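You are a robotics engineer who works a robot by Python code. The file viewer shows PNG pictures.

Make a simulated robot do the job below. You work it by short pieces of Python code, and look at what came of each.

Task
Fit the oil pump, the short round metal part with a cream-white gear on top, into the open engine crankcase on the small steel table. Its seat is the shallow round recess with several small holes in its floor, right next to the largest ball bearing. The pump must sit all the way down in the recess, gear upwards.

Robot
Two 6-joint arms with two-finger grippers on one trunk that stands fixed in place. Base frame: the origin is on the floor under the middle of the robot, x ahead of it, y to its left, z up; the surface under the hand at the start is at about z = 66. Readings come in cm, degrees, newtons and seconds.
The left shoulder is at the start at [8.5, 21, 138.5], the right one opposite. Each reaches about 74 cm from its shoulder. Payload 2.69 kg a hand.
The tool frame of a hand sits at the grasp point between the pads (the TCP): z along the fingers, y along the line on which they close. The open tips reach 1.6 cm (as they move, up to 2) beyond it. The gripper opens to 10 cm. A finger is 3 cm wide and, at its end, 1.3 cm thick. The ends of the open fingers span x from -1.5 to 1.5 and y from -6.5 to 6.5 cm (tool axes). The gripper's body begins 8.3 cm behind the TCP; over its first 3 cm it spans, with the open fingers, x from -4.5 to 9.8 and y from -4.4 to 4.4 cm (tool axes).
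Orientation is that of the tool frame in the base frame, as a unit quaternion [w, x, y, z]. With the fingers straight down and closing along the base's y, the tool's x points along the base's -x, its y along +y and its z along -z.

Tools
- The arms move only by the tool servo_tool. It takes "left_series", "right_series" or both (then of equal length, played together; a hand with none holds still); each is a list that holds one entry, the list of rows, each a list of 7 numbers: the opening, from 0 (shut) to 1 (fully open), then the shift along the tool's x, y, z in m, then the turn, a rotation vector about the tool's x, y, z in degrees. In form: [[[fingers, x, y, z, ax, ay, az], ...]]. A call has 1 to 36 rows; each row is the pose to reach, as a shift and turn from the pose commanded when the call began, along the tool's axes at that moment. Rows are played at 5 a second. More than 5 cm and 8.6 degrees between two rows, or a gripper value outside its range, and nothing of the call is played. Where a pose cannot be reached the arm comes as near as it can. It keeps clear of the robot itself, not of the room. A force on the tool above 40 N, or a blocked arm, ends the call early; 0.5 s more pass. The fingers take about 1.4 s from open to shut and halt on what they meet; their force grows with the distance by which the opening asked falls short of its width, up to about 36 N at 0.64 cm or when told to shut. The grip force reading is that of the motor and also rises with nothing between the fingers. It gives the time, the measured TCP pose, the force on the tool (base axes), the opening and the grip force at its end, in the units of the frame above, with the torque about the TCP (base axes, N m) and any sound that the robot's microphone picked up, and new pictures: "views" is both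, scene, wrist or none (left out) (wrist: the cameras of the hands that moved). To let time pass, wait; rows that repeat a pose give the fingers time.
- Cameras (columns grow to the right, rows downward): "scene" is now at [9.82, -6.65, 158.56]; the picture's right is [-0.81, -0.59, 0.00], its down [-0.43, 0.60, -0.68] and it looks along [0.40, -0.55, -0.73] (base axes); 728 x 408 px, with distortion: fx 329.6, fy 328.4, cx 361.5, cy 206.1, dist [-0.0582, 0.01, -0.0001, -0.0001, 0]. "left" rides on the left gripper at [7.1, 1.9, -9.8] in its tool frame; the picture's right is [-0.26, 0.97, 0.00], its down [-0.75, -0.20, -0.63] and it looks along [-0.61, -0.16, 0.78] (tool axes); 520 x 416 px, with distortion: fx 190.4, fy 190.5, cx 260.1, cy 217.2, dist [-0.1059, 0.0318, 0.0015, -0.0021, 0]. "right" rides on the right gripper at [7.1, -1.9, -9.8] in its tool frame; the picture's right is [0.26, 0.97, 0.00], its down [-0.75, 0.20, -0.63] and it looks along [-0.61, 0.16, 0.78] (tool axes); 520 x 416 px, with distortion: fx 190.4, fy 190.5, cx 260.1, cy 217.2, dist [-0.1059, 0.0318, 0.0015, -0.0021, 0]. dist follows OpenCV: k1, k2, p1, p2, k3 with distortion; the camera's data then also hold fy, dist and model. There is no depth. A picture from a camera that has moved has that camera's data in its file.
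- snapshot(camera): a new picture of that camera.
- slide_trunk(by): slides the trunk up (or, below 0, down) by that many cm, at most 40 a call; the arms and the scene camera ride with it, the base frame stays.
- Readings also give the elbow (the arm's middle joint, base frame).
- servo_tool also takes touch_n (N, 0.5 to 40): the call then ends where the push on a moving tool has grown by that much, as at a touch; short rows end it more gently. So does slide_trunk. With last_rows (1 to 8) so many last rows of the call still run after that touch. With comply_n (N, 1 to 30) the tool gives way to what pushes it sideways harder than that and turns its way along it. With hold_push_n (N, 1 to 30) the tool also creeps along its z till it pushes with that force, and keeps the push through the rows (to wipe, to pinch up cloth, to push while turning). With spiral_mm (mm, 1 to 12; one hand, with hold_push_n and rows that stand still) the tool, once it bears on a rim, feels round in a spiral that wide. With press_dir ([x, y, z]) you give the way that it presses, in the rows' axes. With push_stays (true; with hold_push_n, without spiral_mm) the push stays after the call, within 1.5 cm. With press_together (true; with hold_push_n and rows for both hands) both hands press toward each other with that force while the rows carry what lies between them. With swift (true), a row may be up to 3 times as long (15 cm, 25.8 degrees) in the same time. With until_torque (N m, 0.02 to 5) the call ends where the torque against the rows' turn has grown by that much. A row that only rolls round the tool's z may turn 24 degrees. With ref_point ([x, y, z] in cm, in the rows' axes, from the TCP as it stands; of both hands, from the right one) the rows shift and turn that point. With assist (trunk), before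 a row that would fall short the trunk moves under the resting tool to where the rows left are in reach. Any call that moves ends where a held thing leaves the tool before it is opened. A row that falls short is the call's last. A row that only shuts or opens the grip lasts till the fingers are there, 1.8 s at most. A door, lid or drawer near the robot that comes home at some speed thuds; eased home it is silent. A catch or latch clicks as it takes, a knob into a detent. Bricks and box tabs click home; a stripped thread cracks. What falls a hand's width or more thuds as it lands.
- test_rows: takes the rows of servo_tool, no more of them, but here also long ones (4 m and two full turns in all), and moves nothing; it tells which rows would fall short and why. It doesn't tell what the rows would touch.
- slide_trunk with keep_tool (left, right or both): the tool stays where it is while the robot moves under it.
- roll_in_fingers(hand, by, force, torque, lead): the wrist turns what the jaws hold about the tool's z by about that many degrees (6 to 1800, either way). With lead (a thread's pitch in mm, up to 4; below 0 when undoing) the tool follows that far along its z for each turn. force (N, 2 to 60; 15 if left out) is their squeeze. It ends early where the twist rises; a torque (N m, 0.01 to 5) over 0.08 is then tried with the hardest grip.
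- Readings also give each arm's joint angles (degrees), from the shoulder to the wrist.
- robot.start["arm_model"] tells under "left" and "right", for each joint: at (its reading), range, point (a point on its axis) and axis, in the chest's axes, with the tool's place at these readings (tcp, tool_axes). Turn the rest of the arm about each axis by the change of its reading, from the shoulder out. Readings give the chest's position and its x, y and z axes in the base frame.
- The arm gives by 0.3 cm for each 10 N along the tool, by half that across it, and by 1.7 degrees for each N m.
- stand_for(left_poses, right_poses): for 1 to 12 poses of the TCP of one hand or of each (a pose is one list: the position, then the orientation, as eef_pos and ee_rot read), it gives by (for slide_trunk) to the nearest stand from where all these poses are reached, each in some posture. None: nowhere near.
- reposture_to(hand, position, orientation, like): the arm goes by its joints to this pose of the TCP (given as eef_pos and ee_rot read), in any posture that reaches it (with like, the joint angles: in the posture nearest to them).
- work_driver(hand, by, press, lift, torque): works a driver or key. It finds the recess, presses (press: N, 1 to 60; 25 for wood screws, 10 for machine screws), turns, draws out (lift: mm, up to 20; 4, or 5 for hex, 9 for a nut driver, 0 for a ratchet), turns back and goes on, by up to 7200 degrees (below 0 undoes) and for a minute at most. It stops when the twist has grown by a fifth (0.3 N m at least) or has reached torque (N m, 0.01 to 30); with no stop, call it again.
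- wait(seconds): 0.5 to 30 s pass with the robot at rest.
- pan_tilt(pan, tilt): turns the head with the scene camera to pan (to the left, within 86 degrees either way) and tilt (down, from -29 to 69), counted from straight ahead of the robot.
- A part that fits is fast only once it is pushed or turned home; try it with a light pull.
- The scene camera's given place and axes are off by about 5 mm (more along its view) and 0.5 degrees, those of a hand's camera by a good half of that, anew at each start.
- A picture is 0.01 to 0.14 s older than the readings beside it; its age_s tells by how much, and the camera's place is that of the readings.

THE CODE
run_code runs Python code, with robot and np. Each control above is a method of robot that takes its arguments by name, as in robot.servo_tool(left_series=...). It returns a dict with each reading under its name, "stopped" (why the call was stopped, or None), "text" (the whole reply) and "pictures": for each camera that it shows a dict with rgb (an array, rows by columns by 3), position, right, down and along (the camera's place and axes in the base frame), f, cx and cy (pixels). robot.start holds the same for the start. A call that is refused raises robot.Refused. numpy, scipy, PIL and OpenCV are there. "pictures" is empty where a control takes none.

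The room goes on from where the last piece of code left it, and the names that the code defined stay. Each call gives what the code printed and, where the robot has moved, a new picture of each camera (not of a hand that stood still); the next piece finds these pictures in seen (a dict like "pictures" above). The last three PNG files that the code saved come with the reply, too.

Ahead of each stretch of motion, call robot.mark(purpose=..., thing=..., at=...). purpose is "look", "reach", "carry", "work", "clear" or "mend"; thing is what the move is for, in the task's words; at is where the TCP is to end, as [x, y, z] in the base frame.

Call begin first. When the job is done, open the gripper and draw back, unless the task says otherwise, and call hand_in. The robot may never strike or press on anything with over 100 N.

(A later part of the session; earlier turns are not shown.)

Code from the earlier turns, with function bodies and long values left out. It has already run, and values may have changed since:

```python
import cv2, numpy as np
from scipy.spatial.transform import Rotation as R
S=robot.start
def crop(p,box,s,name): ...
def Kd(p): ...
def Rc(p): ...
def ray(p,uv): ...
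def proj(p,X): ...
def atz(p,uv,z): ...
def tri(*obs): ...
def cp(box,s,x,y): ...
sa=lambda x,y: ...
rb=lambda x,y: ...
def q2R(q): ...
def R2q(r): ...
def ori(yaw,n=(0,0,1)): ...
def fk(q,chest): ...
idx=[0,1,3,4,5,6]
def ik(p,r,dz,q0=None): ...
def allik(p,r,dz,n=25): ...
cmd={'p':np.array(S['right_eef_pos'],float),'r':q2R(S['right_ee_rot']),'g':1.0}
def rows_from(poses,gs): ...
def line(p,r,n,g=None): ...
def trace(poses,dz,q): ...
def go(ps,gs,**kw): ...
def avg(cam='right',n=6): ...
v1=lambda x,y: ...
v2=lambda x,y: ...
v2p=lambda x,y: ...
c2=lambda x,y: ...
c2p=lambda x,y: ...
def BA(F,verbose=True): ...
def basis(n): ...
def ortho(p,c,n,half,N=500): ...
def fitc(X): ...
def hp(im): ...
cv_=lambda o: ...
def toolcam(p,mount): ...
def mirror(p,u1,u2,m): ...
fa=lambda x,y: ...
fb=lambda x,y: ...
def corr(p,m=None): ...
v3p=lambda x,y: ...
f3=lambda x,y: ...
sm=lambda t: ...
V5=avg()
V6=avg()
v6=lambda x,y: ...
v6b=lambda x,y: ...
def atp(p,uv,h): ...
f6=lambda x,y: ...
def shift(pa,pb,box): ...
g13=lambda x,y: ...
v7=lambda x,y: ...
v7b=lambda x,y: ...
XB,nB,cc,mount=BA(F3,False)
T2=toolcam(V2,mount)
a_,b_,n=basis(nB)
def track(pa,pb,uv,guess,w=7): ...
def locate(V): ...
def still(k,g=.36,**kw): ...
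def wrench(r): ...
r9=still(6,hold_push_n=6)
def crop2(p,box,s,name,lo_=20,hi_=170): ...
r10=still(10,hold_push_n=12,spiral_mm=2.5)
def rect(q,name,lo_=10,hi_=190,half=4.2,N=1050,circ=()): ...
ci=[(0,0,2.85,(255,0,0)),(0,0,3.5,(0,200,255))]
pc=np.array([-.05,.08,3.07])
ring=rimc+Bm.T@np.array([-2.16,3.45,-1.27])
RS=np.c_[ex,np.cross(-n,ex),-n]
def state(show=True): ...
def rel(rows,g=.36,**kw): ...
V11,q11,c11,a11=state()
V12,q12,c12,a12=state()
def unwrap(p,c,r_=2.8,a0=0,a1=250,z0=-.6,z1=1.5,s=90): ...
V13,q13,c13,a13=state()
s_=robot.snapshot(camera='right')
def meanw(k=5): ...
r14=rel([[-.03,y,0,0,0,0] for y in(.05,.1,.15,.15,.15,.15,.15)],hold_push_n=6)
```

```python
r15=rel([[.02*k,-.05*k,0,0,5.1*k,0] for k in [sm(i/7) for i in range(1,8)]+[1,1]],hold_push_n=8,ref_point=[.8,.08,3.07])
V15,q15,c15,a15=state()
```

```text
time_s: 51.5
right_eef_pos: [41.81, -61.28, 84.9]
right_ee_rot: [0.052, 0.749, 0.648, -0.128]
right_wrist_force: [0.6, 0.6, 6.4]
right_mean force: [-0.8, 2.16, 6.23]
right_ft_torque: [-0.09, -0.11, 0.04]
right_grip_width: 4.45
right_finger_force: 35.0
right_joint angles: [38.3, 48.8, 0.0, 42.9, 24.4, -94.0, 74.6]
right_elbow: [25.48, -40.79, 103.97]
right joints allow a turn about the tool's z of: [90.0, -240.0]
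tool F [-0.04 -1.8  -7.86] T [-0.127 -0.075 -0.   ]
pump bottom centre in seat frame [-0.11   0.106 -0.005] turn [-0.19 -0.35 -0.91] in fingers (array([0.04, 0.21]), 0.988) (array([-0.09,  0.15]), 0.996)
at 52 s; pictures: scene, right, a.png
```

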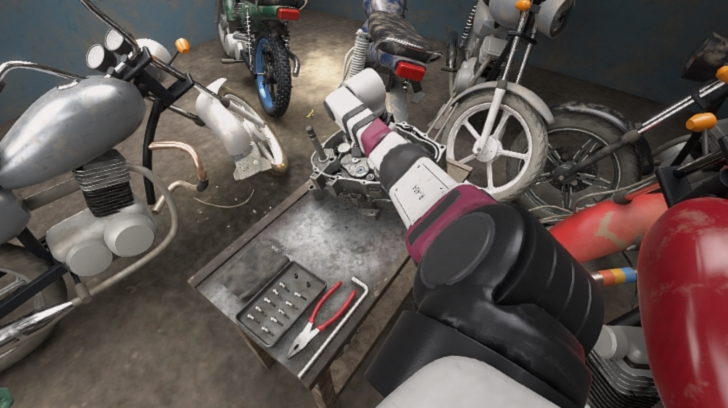

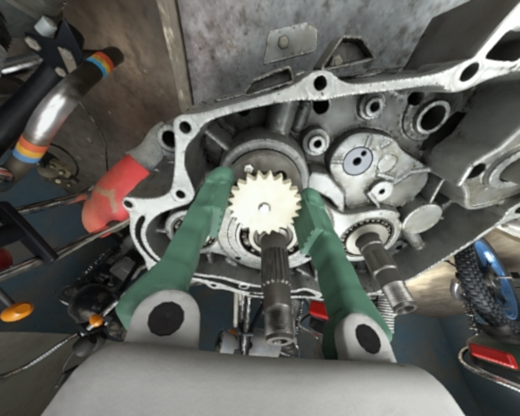

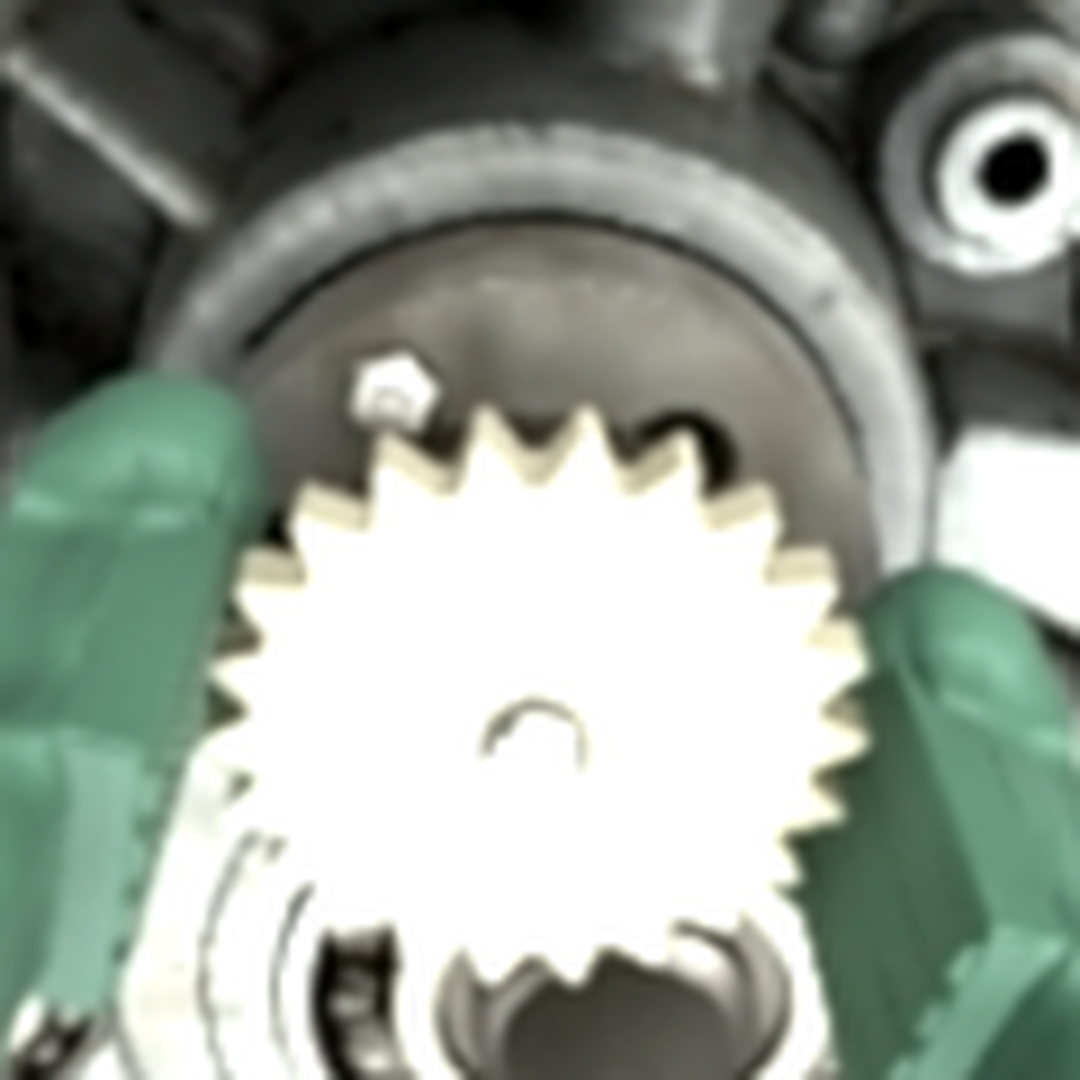

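```python
from scipy.ndimage import map_coordinates,gaussian_filter1d
def radial(p,org,M,ang,r0,r1,sign):
    g=(p['rgb'].astype(float).mean(2)/255);out=[]
    rr=np.arange(r0,r1,.005)
    for a in np.radians(ang):
        pr=0
        for da in np.radians([-2,-1,0,1,2]):
            X=org+np.c_[rr*np.cos(a+da),rr*np.sin(a+da),0*rr]@M.T;uv=proj(p,X)
            pr=pr+map_coordinates(g,[uv[:,1],uv[:,0]],order=3)
        d=sign*gaussian_filter1d(pr,4,order=1);out.append(rr[np.argmax(d)])
    return np.array(out).round(2)
ang=np.arange(-80,81,10);print(ang)
for nm,q in(('V6',cc(V6)),('V11',q11),('V12',q12)):
    print(nm,'inner',radial(q,ring,RS,ang,2.7,3.05,1));print(nm,'outer',radial(q,ring,RS,ang,3.3,3.7,-1))
for nm,V,sg in(('V5',V5,-1),('V6',V6,1),('V11',V11,-1),('V12',V12,-1),('V15',V15,-1)):
    q=dict(T2);q['rgb']=V['rgb'];print(nm,'pump',radial(q,pc,np.eye(3),ang,2.6,3.05,sg))
rect(q15,'a.png',circ=ci)
```

```text
[-80 -70 -60 -50 -40 -30 -20 -10   0  10  20  30  40  50  60  70  80]
V6 inner [3.04 2.85 2.82 2.85 2.88 2.87 2.87 2.88 2.87 2.87 2.89 2.88 2.88 2.89 2.92 2.95 3.  ]
V6 outer [3.44 3.43 3.41 3.45 3.44 3.45 3.45 3.47 3.46 3.45 3.47 3.49 3.5  3.49 3.49 3.39 3.3 ]
V11 inner [2.98 2.89 2.84 2.82 2.84 2.84 2.85 2.86 2.83 2.85 2.86 2.86 2.87 2.88 2.9  2.91 2.92]
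V11 outer [3.51 3.4  3.36 3.45 3.45 3.46 3.46 3.48 3.46 3.46 3.47 3.46 3.47 3.53 3.4  3.39 3.43]
V12 inner [3.   2.89 2.84 2.83 2.84 2.83 2.83 2.84 2.85 2.85 2.86 2.86 2.87 2.88 2.9  2.9  2.94]
V12 outer [3.51 3.41 3.44 3.44 3.44 3.46 3.45 3.47 3.46 3.47 3.47 3.48 3.46 3.54 3.4  3.39 3.43]
V5 pump [3.04 2.86 2.86 2.86 2.86 2.85 2.85 2.86 2.85 2.86 2.86 2.83 2.82 2.8  2.85 2.9  2.65]
V6 pump [2.64 2.82 2.84 2.84 2.84 2.83 2.84 2.84 2.86 2.84 2.82 2.82 2.83 3.   2.82 2.93 3.01]
V11 pump [3.02 2.86 2.86 2.88 2.86 2.85 2.67 2.84 2.84 2.85 2.85 2.83 2.82 2.79 2.84 2.84 2.65]
V12 pump [3.02 2.86 2.88 2.88 2.87 2.85 2.85 2.85 2.85 2.85 2.85 2.84 2.82 2.79 2.88 2.9  2.65]
V15 pump [3.01 2.86 2.86 2.86 2.85 2.84 2.84 2.85 2.83 2.83 2.83 2.82 2.79 2.79 2.77 2.6  2.65]
at 52 s; pictures: a.png
```

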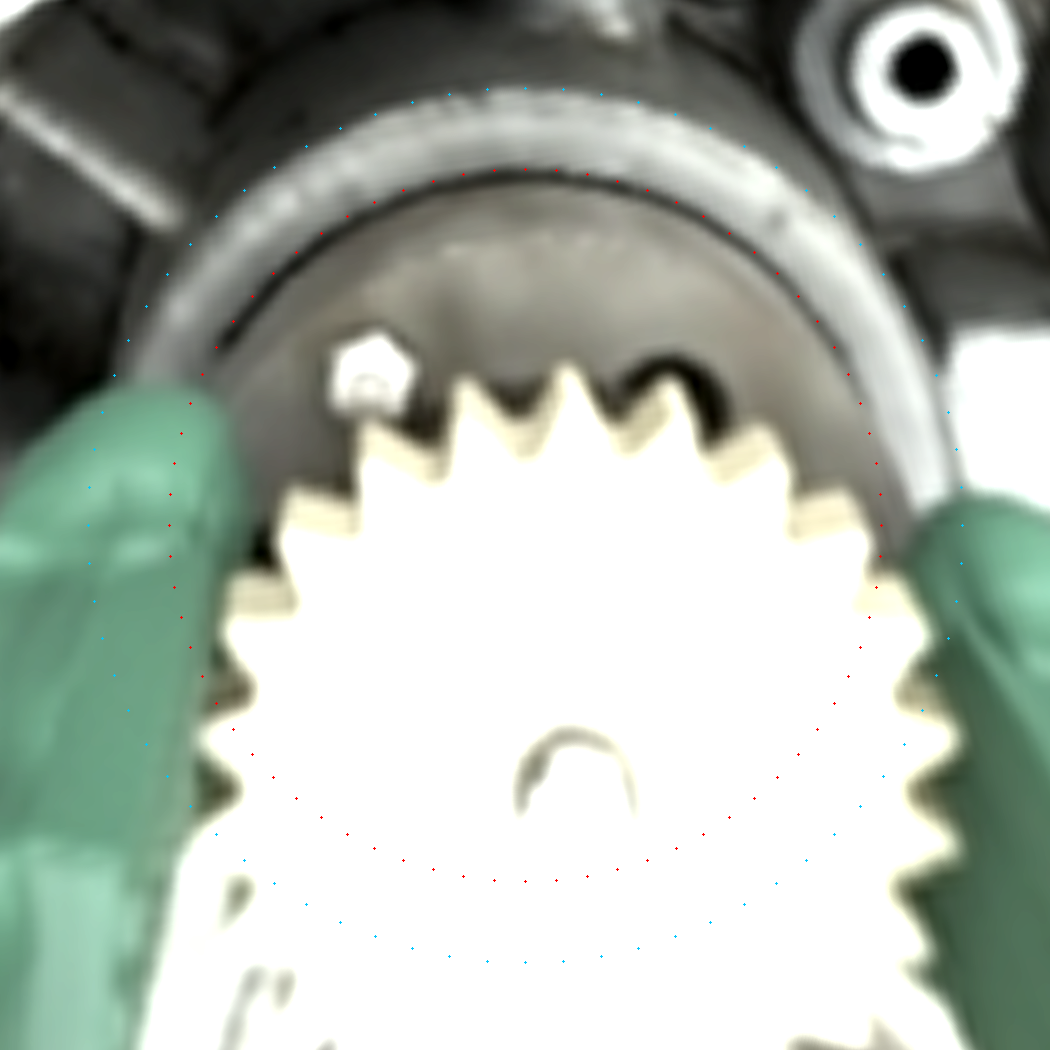

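```python
d=RS.T@(XB['h3']-XB['h4']);aB=np.degrees(np.arctan2(d[0],-d[1]));tw=aB-2.2-a15[2];print(aB,tw,(RS.T@(XB['h3']-ring)).round(2),(RS.T@(XB['h4']-ring)).round(2))
r16=rel([[.07*k,-.08*k,0,.15*k,.3*k,tw*k] for k in [sm(i/4) for i in range(1,5)]+[1,1,1]],hold_push_n=6,ref_point=[0,.05,3.07])
V16,q16,c16,a16=state()
```

```text
5.201724732049569 3.910346164101632 [ 0.27 -2.12 -0.01] [-0.11  2.08  0.02]
time_s: 53.1
right_eef_pos: [41.88, -61.24, 84.97]
right_ee_rot: [0.052, 0.772, 0.621, -0.125]
right_wrist_force: [-0.3, 3.3, 4.1]
right_mean force: [1.2, 2.75, 4.52]
right_ft_torque: [-0.01, -0.15, 0.08]
right_grip_width: 4.45
right_finger_force: 34.9
right_joint angles: [38.7, 48.8, 0.0, 42.5, 24.6, -94.2, 78.4]
right_elbow: [25.9, -40.54, 103.91]
right joints allow a turn about the tool's z of: [90.0, -250.0]
tool F [ 1.29  0.1  -6.6 ] T [-0.164  0.018 -0.04 ]
pump bottom centre in seat frame [ 0.032  0.183 -0.019] turn [0.04 0.06 2.95] in fingers (array([0.06, 0.18]), 0.989) (array([-0.14,  0.03]), 0.994)
at 53 s; pictures: scene, right, a.png
```

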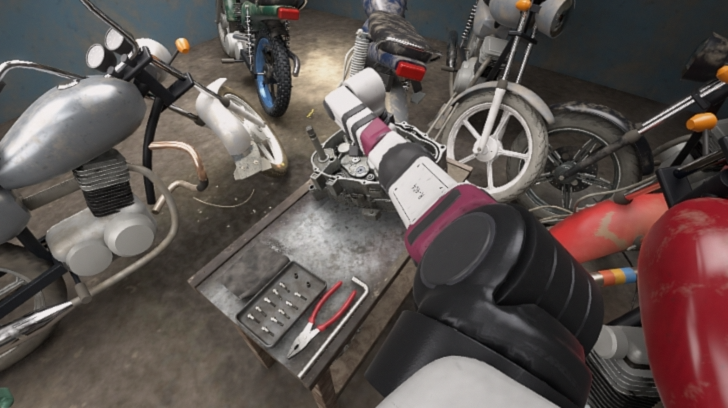

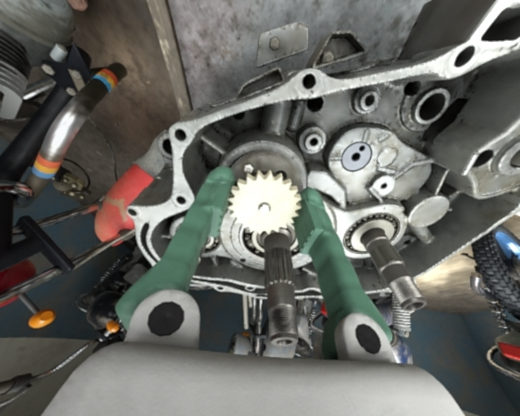

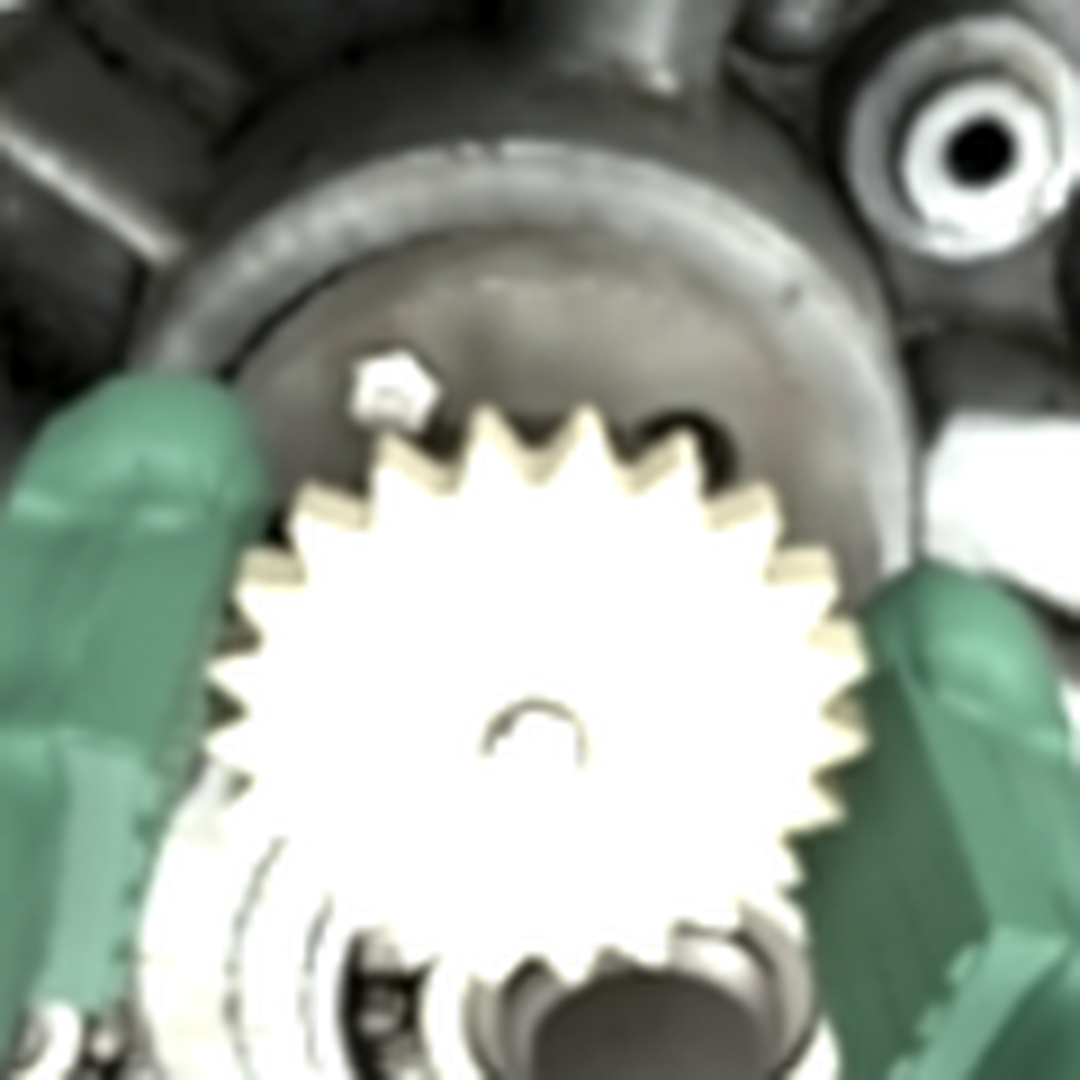

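```python
def jac(q,dz):
    ch=np.array(S['chest position'])+[0,0,dz];p0,R0,_=fk(q,ch);J=[]
    for i in idx:
        q2=np.array(q,float);q2[i]+=.01;p,Rm,_=fk(q2,ch)
        J.append(np.r_[R0.T@(p-p0),np.degrees(R.from_matrix(R0.T@Rm).as_rotvec())*.3]/.01)
    return np.array(J).T
qq=r16['right_joint angles']
for r_ in (r9,r10,r14,r16):
    u,s,vt=np.linalg.svd(jac(r_['right_joint angles'],-21.9));print(r_['right_joint angles'],s.round(3),u[:,-1].round(2))
for dz in (-21.9,-24,-26,-28,-30,-32):
    q,e,el=ik(cmd['p'],cmd['r'],dz,r9['right_joint angles']);u,s,vt=np.linalg.svd(jac(q,dz));print(dz,q,e,s[-1].round(4),u[:,-1].round(2),ik(cmd['p']+6*n,cmd['r'],dz,q)[:2])
```

```text
[37.4, 49.0, 0.0, 45.1, 24.9, -95.2, 76.0] [1.232 1.183 0.349 0.321 0.202 0.054] [-0.31  0.58  0.18  0.69  0.24 -0.05]
[39.1, 48.5, 0.0, 41.7, 24.2, -93.7, 73.7] [1.24  1.186 0.354 0.322 0.203 0.048] [-0.33  0.57  0.19  0.68  0.27 -0.04]
[35.7, 46.9, 0.0, 48.6, 19.6, -95.7, 77.9] [1.236 1.184 0.342 0.316 0.202 0.065] [ 0.27 -0.6  -0.2  -0.7  -0.17  0.06]
[38.7, 48.8, 0.0, 42.5, 24.6, -94.2, 78.4] [1.237 1.185 0.353 0.322 0.203 0.049] [-0.28  0.6   0.18  0.7   0.21 -0.05]
-21.9 [ 39.1  48.7   0.   42.3  24.3 -94.4  78.5] 0.0 0.049 [-0.28  0.6   0.18  0.7   0.21 -0.04] (array([  39.5,   51.7,    0. ,   54.8,   27.1, -106.9,   82.1]), 0.0)
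-24 [ 38.7  50.4   0.   46.8  25.7 -98.6  79.3] 0.0 0.0557 [-0.28  0.6   0.15  0.71  0.19 -0.05] (array([  40.7,   53.2,    0. ,   56.4,   27.9, -109.9,   82.1]), 0.0)
-26 [  39.    52.     0.    49.9   26.8 -102.2   79.7] 0.0 0.0593 [-0.28  0.6   0.12  0.71  0.17 -0.06] (array([  42.3,   54.5,    0. ,   57.4,   28.3, -112.6,   81.8]), 0.0)
-28 [  39.8   53.4    0.    52.2   27.8 -105.3   79.9] 0.0 0.0613 [-0.28  0.6   0.09  0.72  0.16 -0.07] (array([  44.3,   55.6,    0. ,   57.6,   28.4, -115. ,   81.2]), 0.02)
-30 [  40.9   54.8    0.    53.8   28.5 -108.2   79.9] 0.0 0.0618 [-0.28  0.6   0.06  0.73  0.15 -0.07] (array([  49.2,   55.8,    0. ,   52.4,   25.5, -115. ,   77.9]), 0.64)
-32 [  42.5   56.1    0.    54.7   28.8 -110.9   79.6] 0.0 0.0612 [-0.29  0.6   0.03  0.73  0.14 -0.07] (array([  54.6,   55.9,    0. ,   46.6,   22. , -115. ,   74.7]), 1.06)
at 53 s; pictures: none, as the robot has not moved
```

```python
r17=rel([[-.09*k,-.14*k,0,0,0,0] for k in (.25,.5,.75,1,1,1)],hold_push_n=6)
V17,q17,c17,a17=state()
```

```text
time_s: 54.7
right_eef_pos: [41.82, -61.17, 84.95]
right_ee_rot: [0.054, 0.771, 0.622, -0.124]
right_wrist_force: [2.1, 2.5, 2.7]
right_mean force: [1.98, 2.19, 3.39]
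right_ft_torque: [-0.04, -0.13, 0.07]
right_grip_width: 4.45
right_finger_force: 35.0
right_joint angles: [37.7, 49.0, 0.0, 44.4, 25.2, -94.9, 78.9]
right_elbow: [25.21, -41.03, 103.7]
right joints allow a turn about the tool's z of: [90.0, -250.0]
tool F [ 1.19  1.1  -5.48] T [-0.149 -0.015 -0.032]
pump bottom centre in seat frame [-0.004  0.106 -0.013] turn [-0.09  0.1   2.86] in fingers (array([0.05, 0.17]), 0.989) (array([-0.12,  0.04]), 0.994)
at 55 s; pictures: scene, a.png
```

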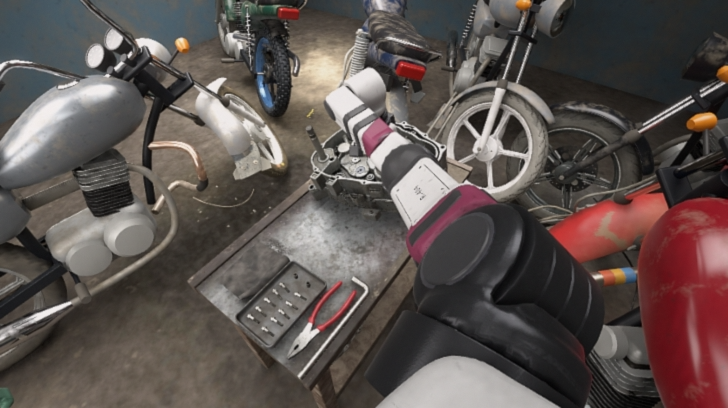

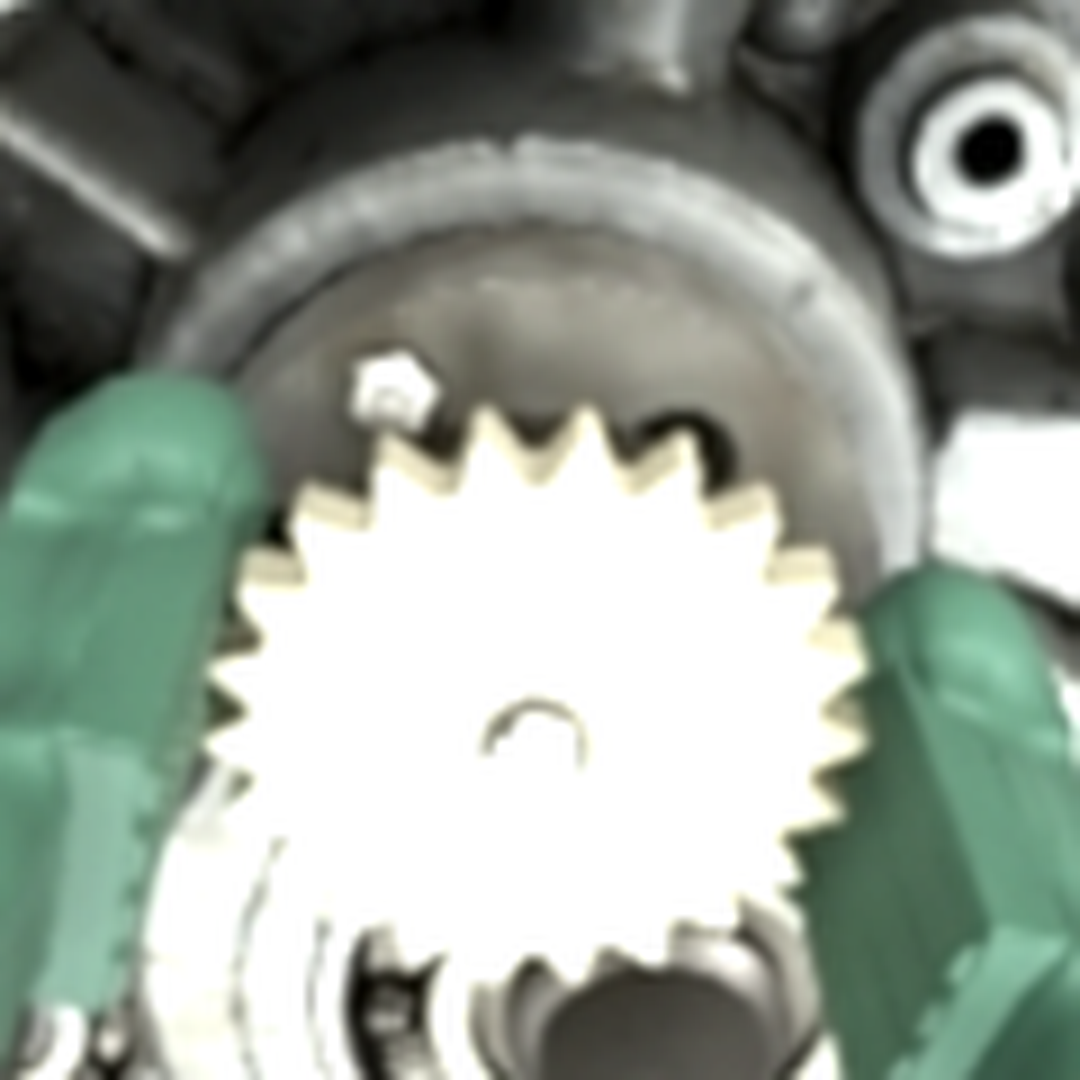

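```python
r18=rel([[-.06*k,-.07*k,0,0,0,0] for k in (.35,.7,1,1,1)],hold_push_n=6)
V18,q18,c18,a18=state()
```

```text
time_s: 55.9
right_eef_pos: [41.59, -61.18, 84.92]
right_ee_rot: [0.054, 0.771, 0.622, -0.124]
right_wrist_force: [2.9, 2.1, 4.6]
right_mean force: [2.16, 2.1, 3.18]
right_ft_torque: [-0.03, -0.14, 0.1]
right_grip_width: 4.45
right_finger_force: 35.0
right_joint angles: [38.0, 49.1, 0.0, 43.5, 25.1, -94.5, 78.6]
right_elbow: [25.42, -40.91, 103.87]
right joints allow a turn about the tool's z of: [90.0, -250.0]
tool F [ 1.2   1.31 -5.28] T [-0.164 -0.005 -0.059]
pump bottom centre in seat frame [-0.085  0.042 -0.011] turn [-0.05  0.02  2.9 ] in fingers (array([0.03, 0.19]), 0.988) (array([-0.14,  0.03]), 0.994)
at 56 s; pictures: scene, a.png
```

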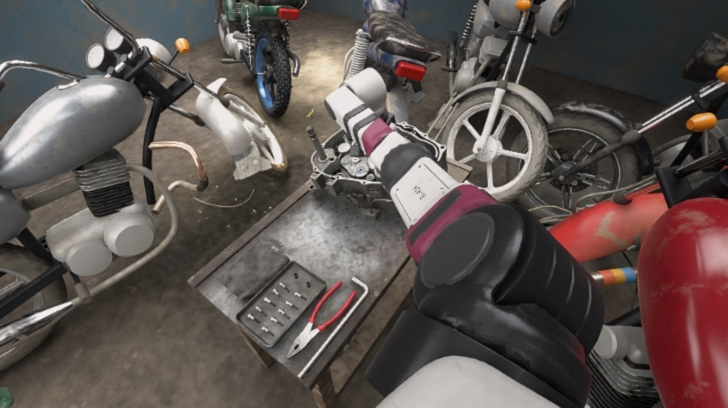

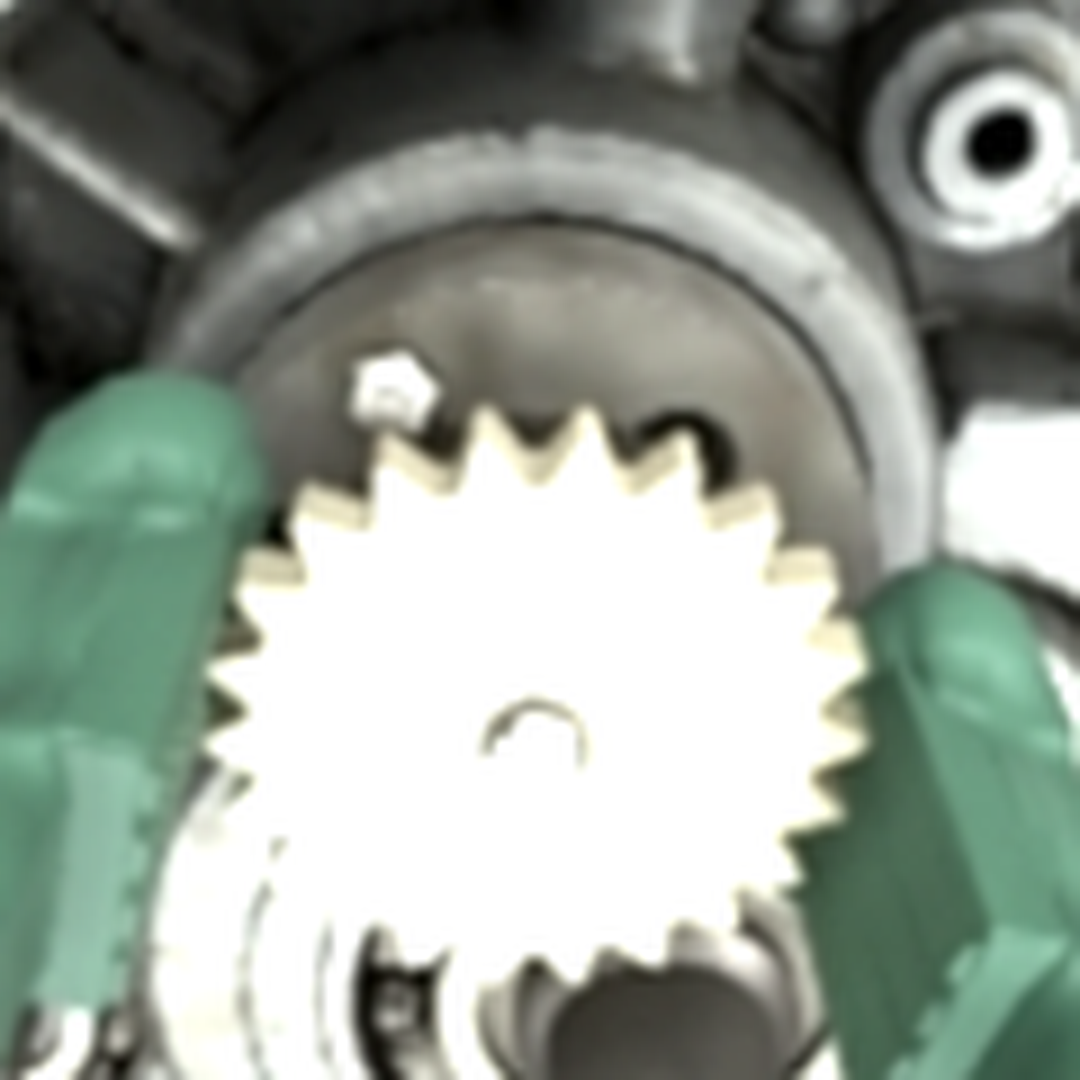

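```python
r19=rel([[0,0,0,0,0,0]]*12,hold_push_n=25)
V19,q19,c19,a19=state()
```

```text
time_s: 58.6
right_eef_pos: [41.56, -61.15, 84.89]
right_ee_rot: [0.056, 0.771, 0.622, -0.125]
right_wrist_force: [3.2, 7.2, 22.7]
right_mean force: [3.12, 5.86, 19.8]
right_ft_torque: [0.03, 0.0, 0.12]
right_grip_width: 4.45
right_finger_force: 35.1
right_joint angles: [39.3, 48.7, 0.0, 40.3, 24.1, -92.5, 77.5]
right_elbow: [25.96, -40.47, 103.85]
right joints allow a turn about the tool's z of: [90.0, -250.0]
tool F [  0.56   0.27 -22.3 ] T [-0.026  0.021 -0.119]
pump bottom centre in seat frame [-0.088  0.041 -0.   ] turn [-0.19 -0.34  2.9 ] in fingers (array([0.03, 0.21]), 0.989) (array([-0.13,  0.06]), 0.994)
at 59 s; pictures: scene, left, a.png
```

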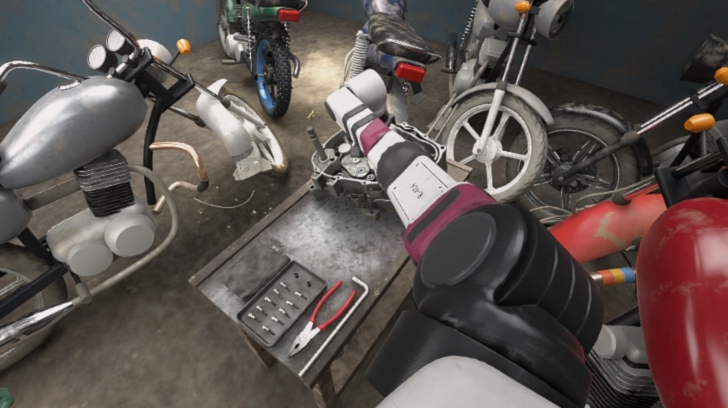

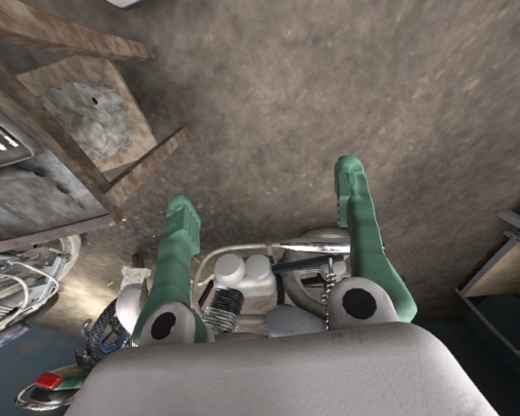

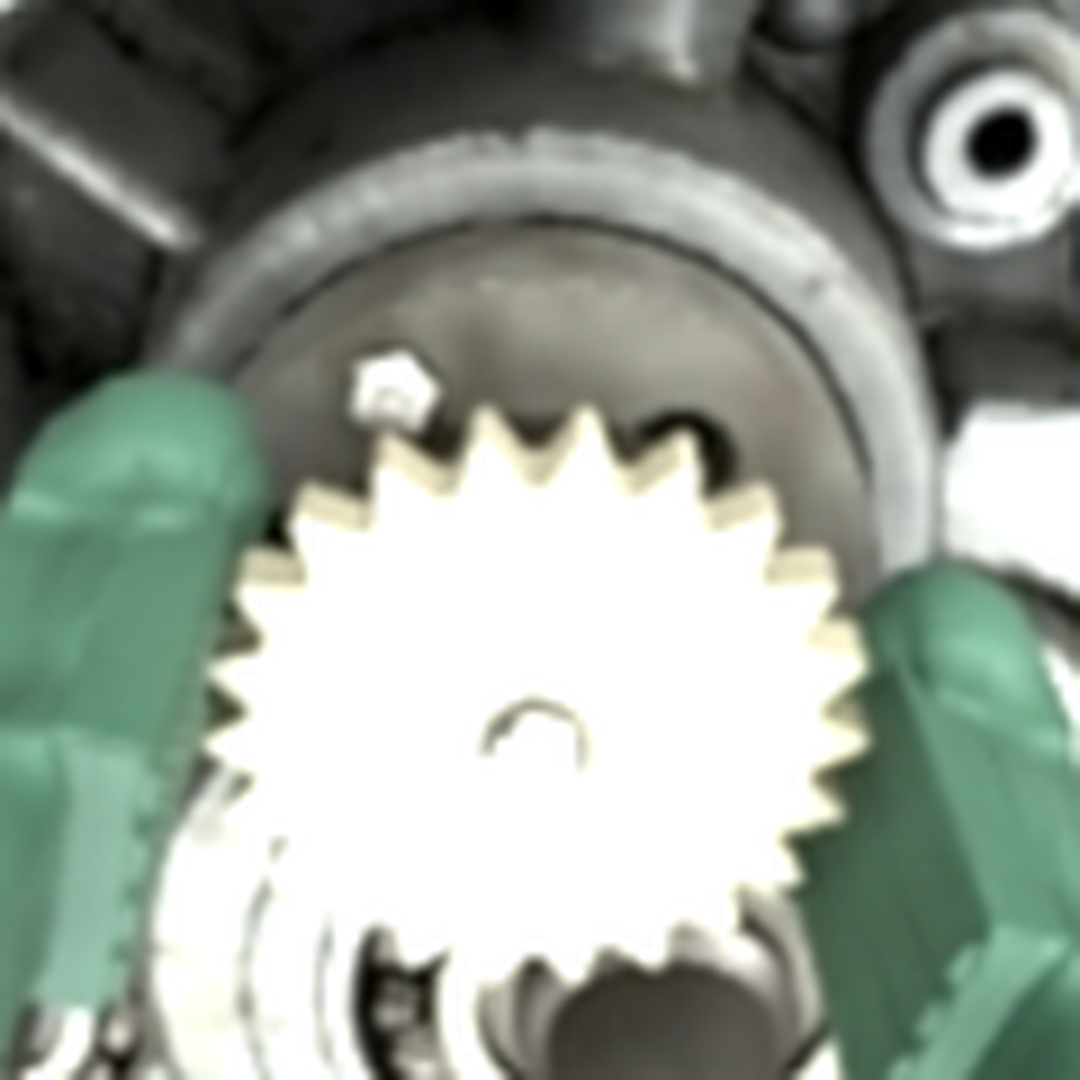

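```python
r20=rel([[0,0,z,0,0,0] for z in (-.25,-.5,-.7,-.82,-.88,-.88,-.88)])
V20,q20,c20,a20=state()
```

```text
time_s: 60.1
right_eef_pos: [41.56, -61.16, 84.9]
right_ee_rot: [0.055, 0.771, 0.622, -0.125]
right_wrist_force: [2.0, 5.5, 10.2]
right_mean force: [1.95, 4.89, 9.91]
right_ft_torque: [-0.08, -0.2, 0.06]
right_grip_width: 4.45
right_finger_force: 34.5
right_joint angles: [38.0, 49.0, 0.0, 43.2, 24.9, -94.1, 78.5]
right_elbow: [25.4, -40.82, 103.99]
right joints allow a turn about the tool's z of: [90.0, -250.0]
tool F [  2.02   0.01 -12.4 ] T [-0.22  -0.038  0.   ]
pump bottom centre in seat frame [-0.088  0.041 -0.003] turn [-0.2  -0.15  2.9 ] in fingers (array([0.05, 0.23]), 0.989) (array([-0.11,  0.05]), 0.994)
at 60 s; pictures: scene, a.png
```

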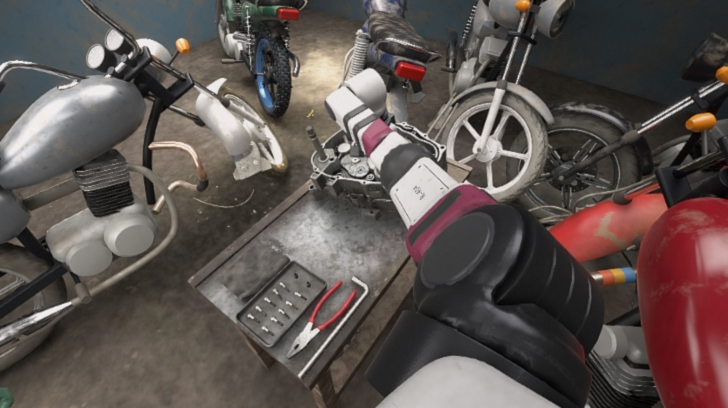

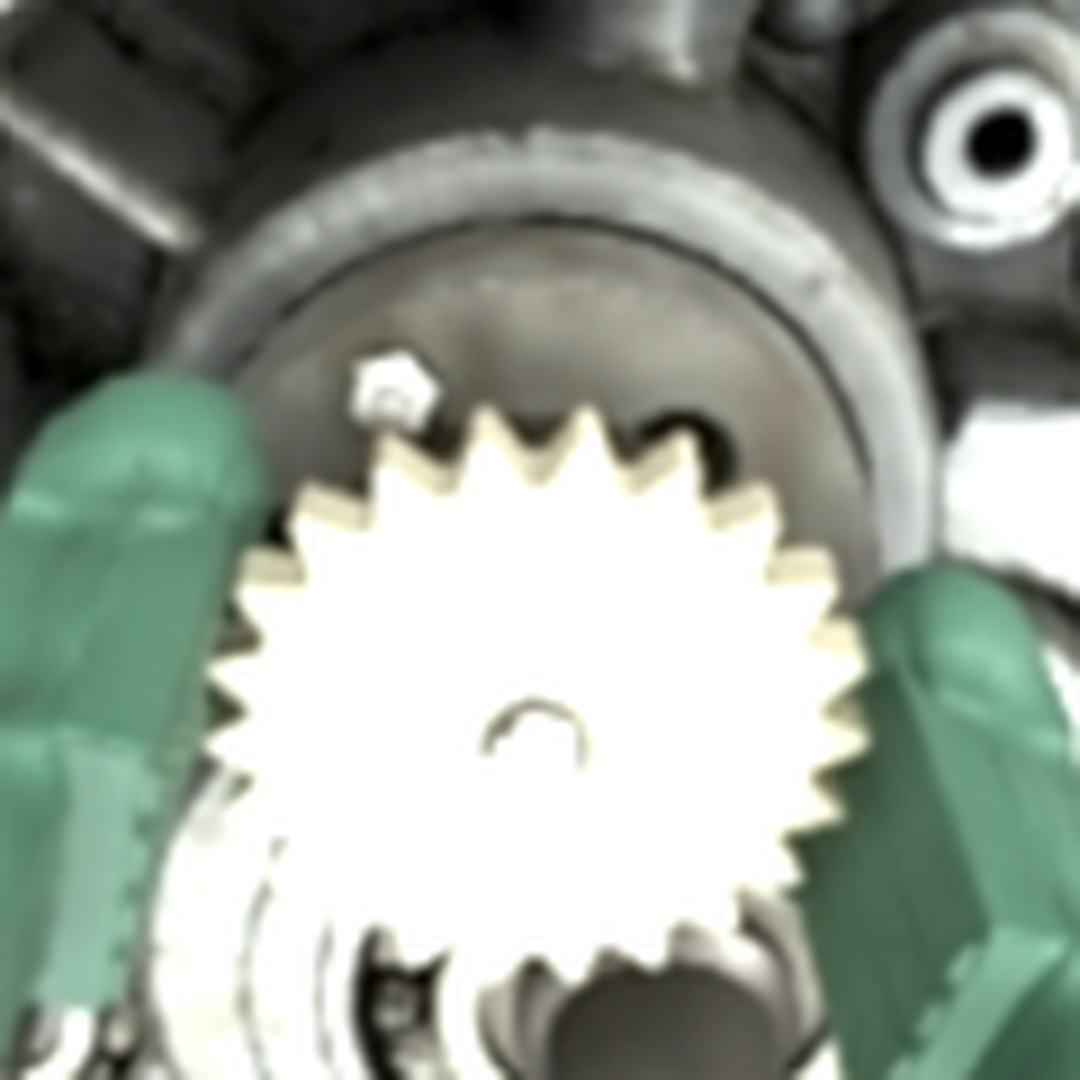

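```python
r21=rel([[0,0,z,0,0,0] for z in (-.2,-.4,-.55,-.65,-.65,-.65)])
V21,q21,c21,a21=state()
```

```text
time_s: 61.4
right_eef_pos: [41.58, -61.29, 85.05]
right_ee_rot: [0.052, 0.772, 0.621, -0.125]
right_wrist_force: [2.3, 0.6, 1.1]
right_mean force: [1.33, 0.79, 2.17]
right_ft_torque: [0.0, -0.11, 0.04]
right_grip_width: 4.45
right_finger_force: 35.0
right_joint angles: [37.5, 49.1, 0.0, 44.8, 25.3, -95.4, 79.1]
right_elbow: [25.1, -40.95, 103.64]
right joints allow a turn about the tool's z of: [90.0, -250.0]
tool F [ 0.06  0.84 -3.89] T [-0.114  0.022 -0.013]
pump bottom centre in seat frame [-0.118 -0.081 -0.027] turn [0.29 0.04 2.96] in fingers (array([0.05, 0.2 ]), 0.988) (array([-0.07,  0.02]), 0.993)
at 61 s; pictures: scene, a.png
```

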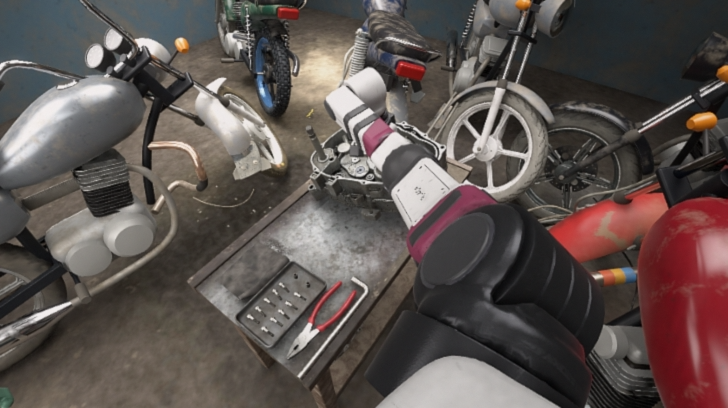

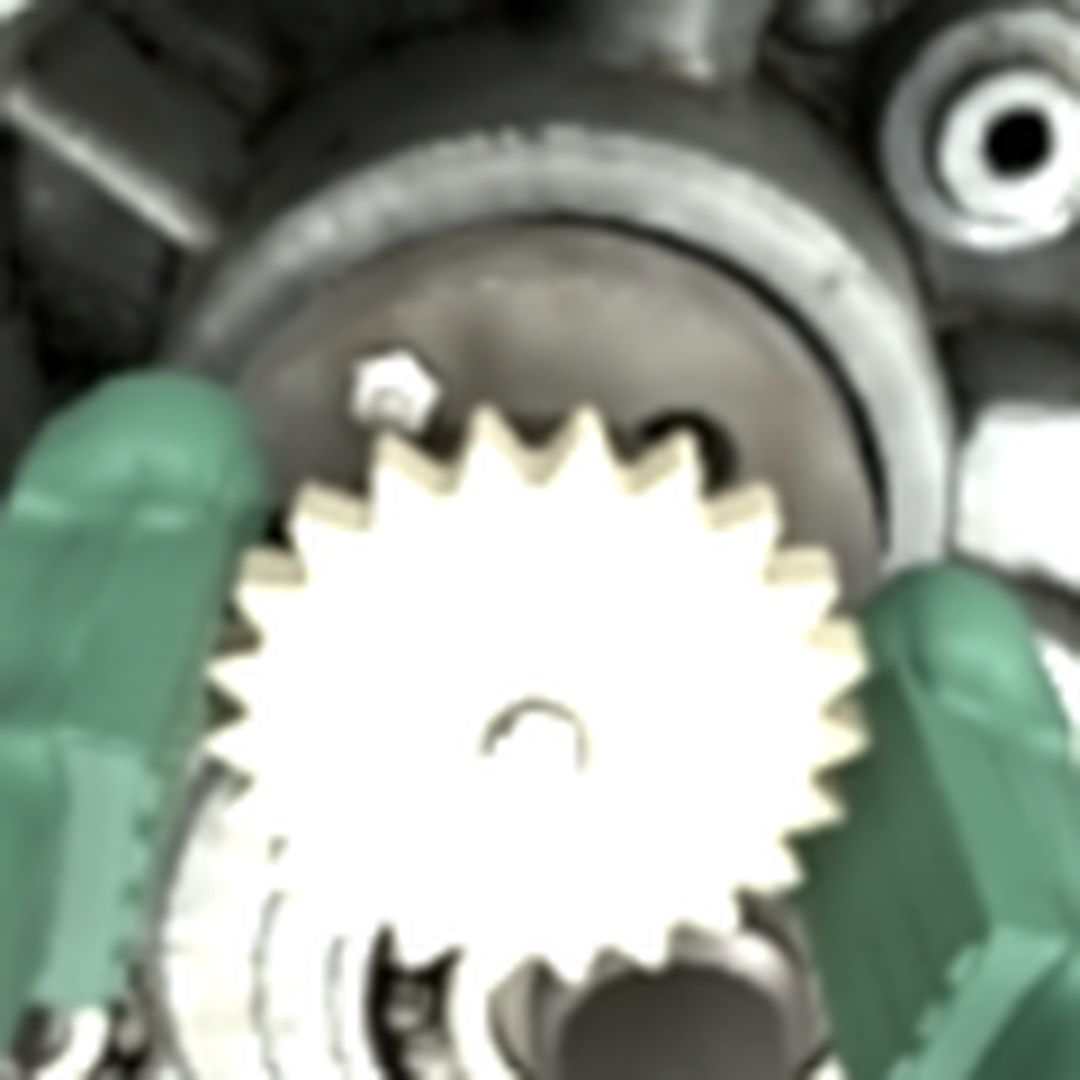

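```python
r22=rel([[.08*k,.14*k,0,-.4*k,-.3*k,0] for k in (.25,.5,.75,1,1,1)],hold_push_n=4,ref_point=[0,.05,3.07])
V22,q22,c22,a22=state()
```

```text
time_s: 62.8
right_eef_pos: [41.7, -61.18, 84.96]
right_ee_rot: [0.054, 0.772, 0.62, -0.126]
right_wrist_force: [0.1, -0.1, 3.2]
right_mean force: [-0.54, 0.24, 2.07]
right_ft_torque: [-0.07, -0.12, 0.01]
right_grip_width: 4.45
right_finger_force: 34.8
right_joint angles: [37.0, 49.0, 0.0, 45.6, 25.2, -95.4, 79.7]
right_elbow: [24.97, -40.6, 103.52]
right joints allow a turn about the tool's z of: [90.0, -250.0]
tool F [-0.82 -0.84 -3.42] T [-0.13  -0.042  0.028]
pump bottom centre in seat frame [-0.06  -0.03  -0.009] turn [-0.02 -0.23  3.06] in fingers (array([0.02, 0.22]), 0.988) (array([-0.13,  0.05]), 0.994)
at 63 s; pictures: scene, a.png
```

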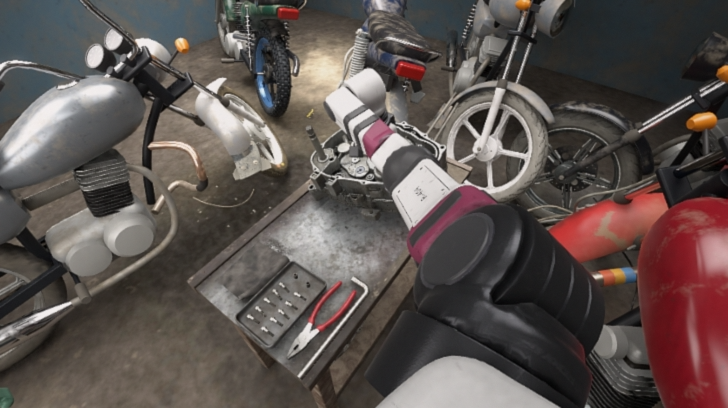

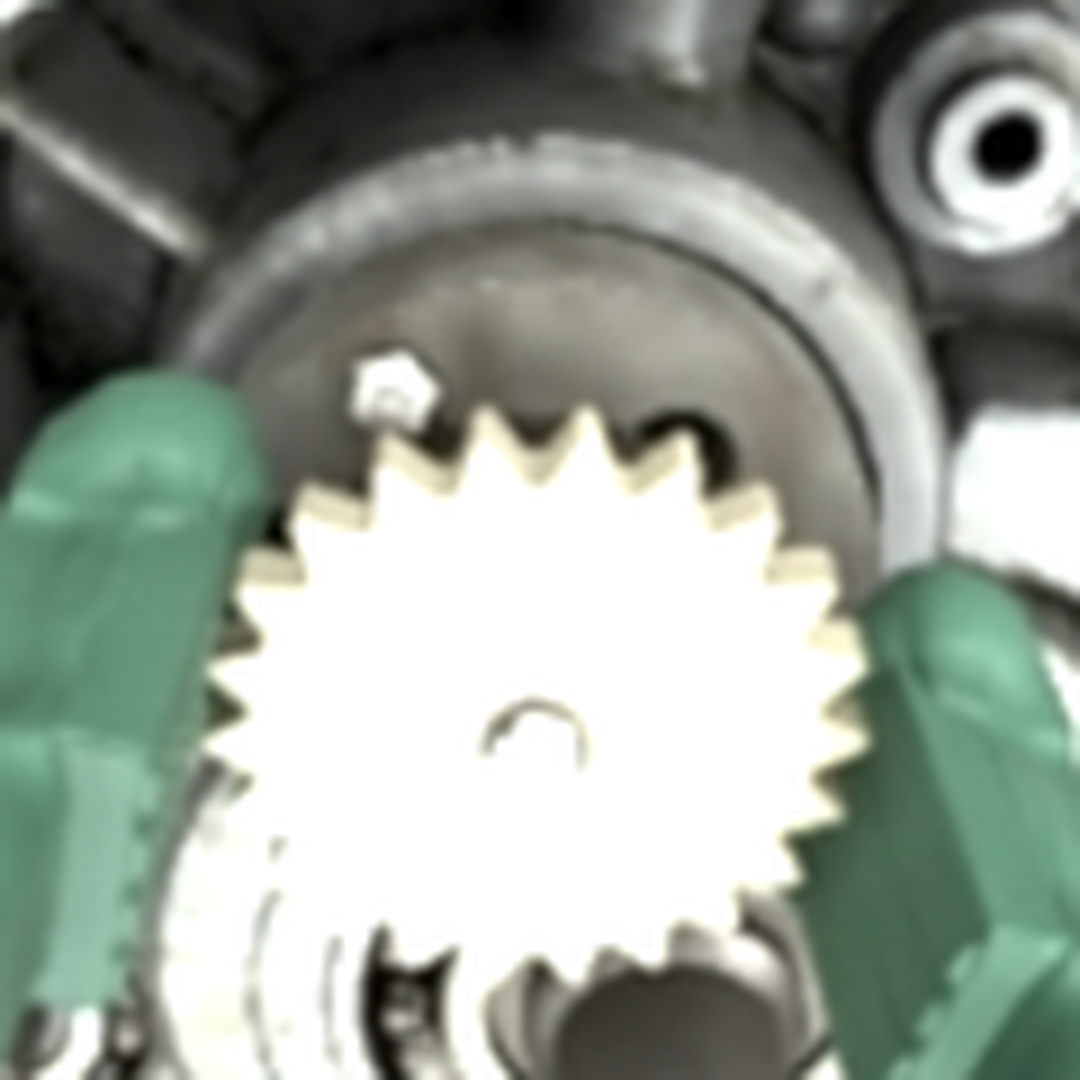

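```python
r23=rel([[-.02*k,.085*k,0,-.15*k,0,0] for k in (.4,.8,1,1)],hold_push_n=4,ref_point=[0,.05,3.07])
V23,q23,c23,a23=state()
if np.hypot(c23[0]+.06,c23[1]-.055)<.05:
    robot.mark(purpose='clear',thing='oil pump',at=(cmd['p']+.15*n).round(2).tolist())
    r24=robot.servo_tool(right_series=[[[g,0,0,z/100,0,0,0] for g,z in((.42,-.04),(.47,-.1),(.52,-.14),(.57,-.15),(.6,-.15),(.6,-.15))]])
    print('\n'.join(l for l in r24['text'].split('\n') if not l.startswith(('left','chest','head','trunk'))))
    crop2(V23,(205,125,325,245),9,'b.png',10,210)
    V24,q24,c24,a24=state()
```

```text
time_s: 63.8
right_eef_pos: [41.79, -61.31, 84.98]
right_ee_rot: [0.054, 0.772, 0.621, -0.126]
right_wrist_force: [-0.1, 1.0, 1.7]
right_ft_torque: [-0.07, -0.07, 0.01]
right_grip_width: 4.45
right_finger_force: 35.0
right_joint angles: [37.6, 48.9, 0.0, 44.6, 24.9, -95.0, 79.3]
right_elbow: [25.0, -40.77, 103.92]
right joints allow a turn about the tool's z of: [90.0, -250.0]
tool F [ 0.09 -0.55 -3.31] T [-0.083 -0.053  0.016]
pump bottom centre in seat frame [-0.072  0.087 -0.013] turn [-0.01 -0.17  3.  ] in fingers (array([0.03, 0.22]), 0.988) (array([-0.12,  0.04]), 0.994)
time_s: 65.6
right_eef_pos: [41.81, -61.16, 84.84]
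right_ee_rot: [0.057, 0.772, 0.621, -0.125]
right_wrist_force: [1.1, -0.1, -0.2]
right_mean force: [0.47, 0.06, -0.19]
right_ft_torque: [-0.03, -0.04, 0.04]
right_grip_width: 5.97
right_finger_force: 0.0
right_joint angles: [36.8, 49.0, 0.0, 46.0, 25.2, -95.2, 79.8]
right_elbow: [24.92, -41.09, 103.57]
right joints allow a turn about the tool's z of: [90.0, -250.0]
Traceback (most recent call last):
  File "code50", line 8, in <module>
    V24,q24,c24,a24=state()
                    ~~~~~^^
  File "code34", line 9, in state
    print('pump bottom centre in seat frame',c.round(3),'turn',a.round(2),'in fingers',shift(V7,V,(256,198,272,214)),shift(V7,V,(242,162,256,174)))
                                                                                                                     ~~~~~^^^^^^^^^^^^^^^^^^^^^^^^
  File "code26", line 7, in shift
    c,w=cv2.findTransformECC(A,Bi,w,cv2.MOTION_TRANSLATION,(3,200,1e-6),None,1);return (w[:,2]-[x0,y0]).round(2),round(c,3)
        ~~~~~~~~~~~~~~~~~~~~^^^^^^^^^^^^^^^^^^^^^^^^^^^^^^^^^^^^^^^^^^^^^^^^^^^
cv2.error: OpenCV(4.12.0) /io/opencv/modules/video/src/ecc.cpp:589: error: (-7:Iterations do not converge) The algorithm stopped before its convergence. The correlation is going to be minimized. Images may be uncorrelated or non-overlapped in function 'findTransformECC'
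at 66 s; pictures: scene, right, a.png, b.png
```

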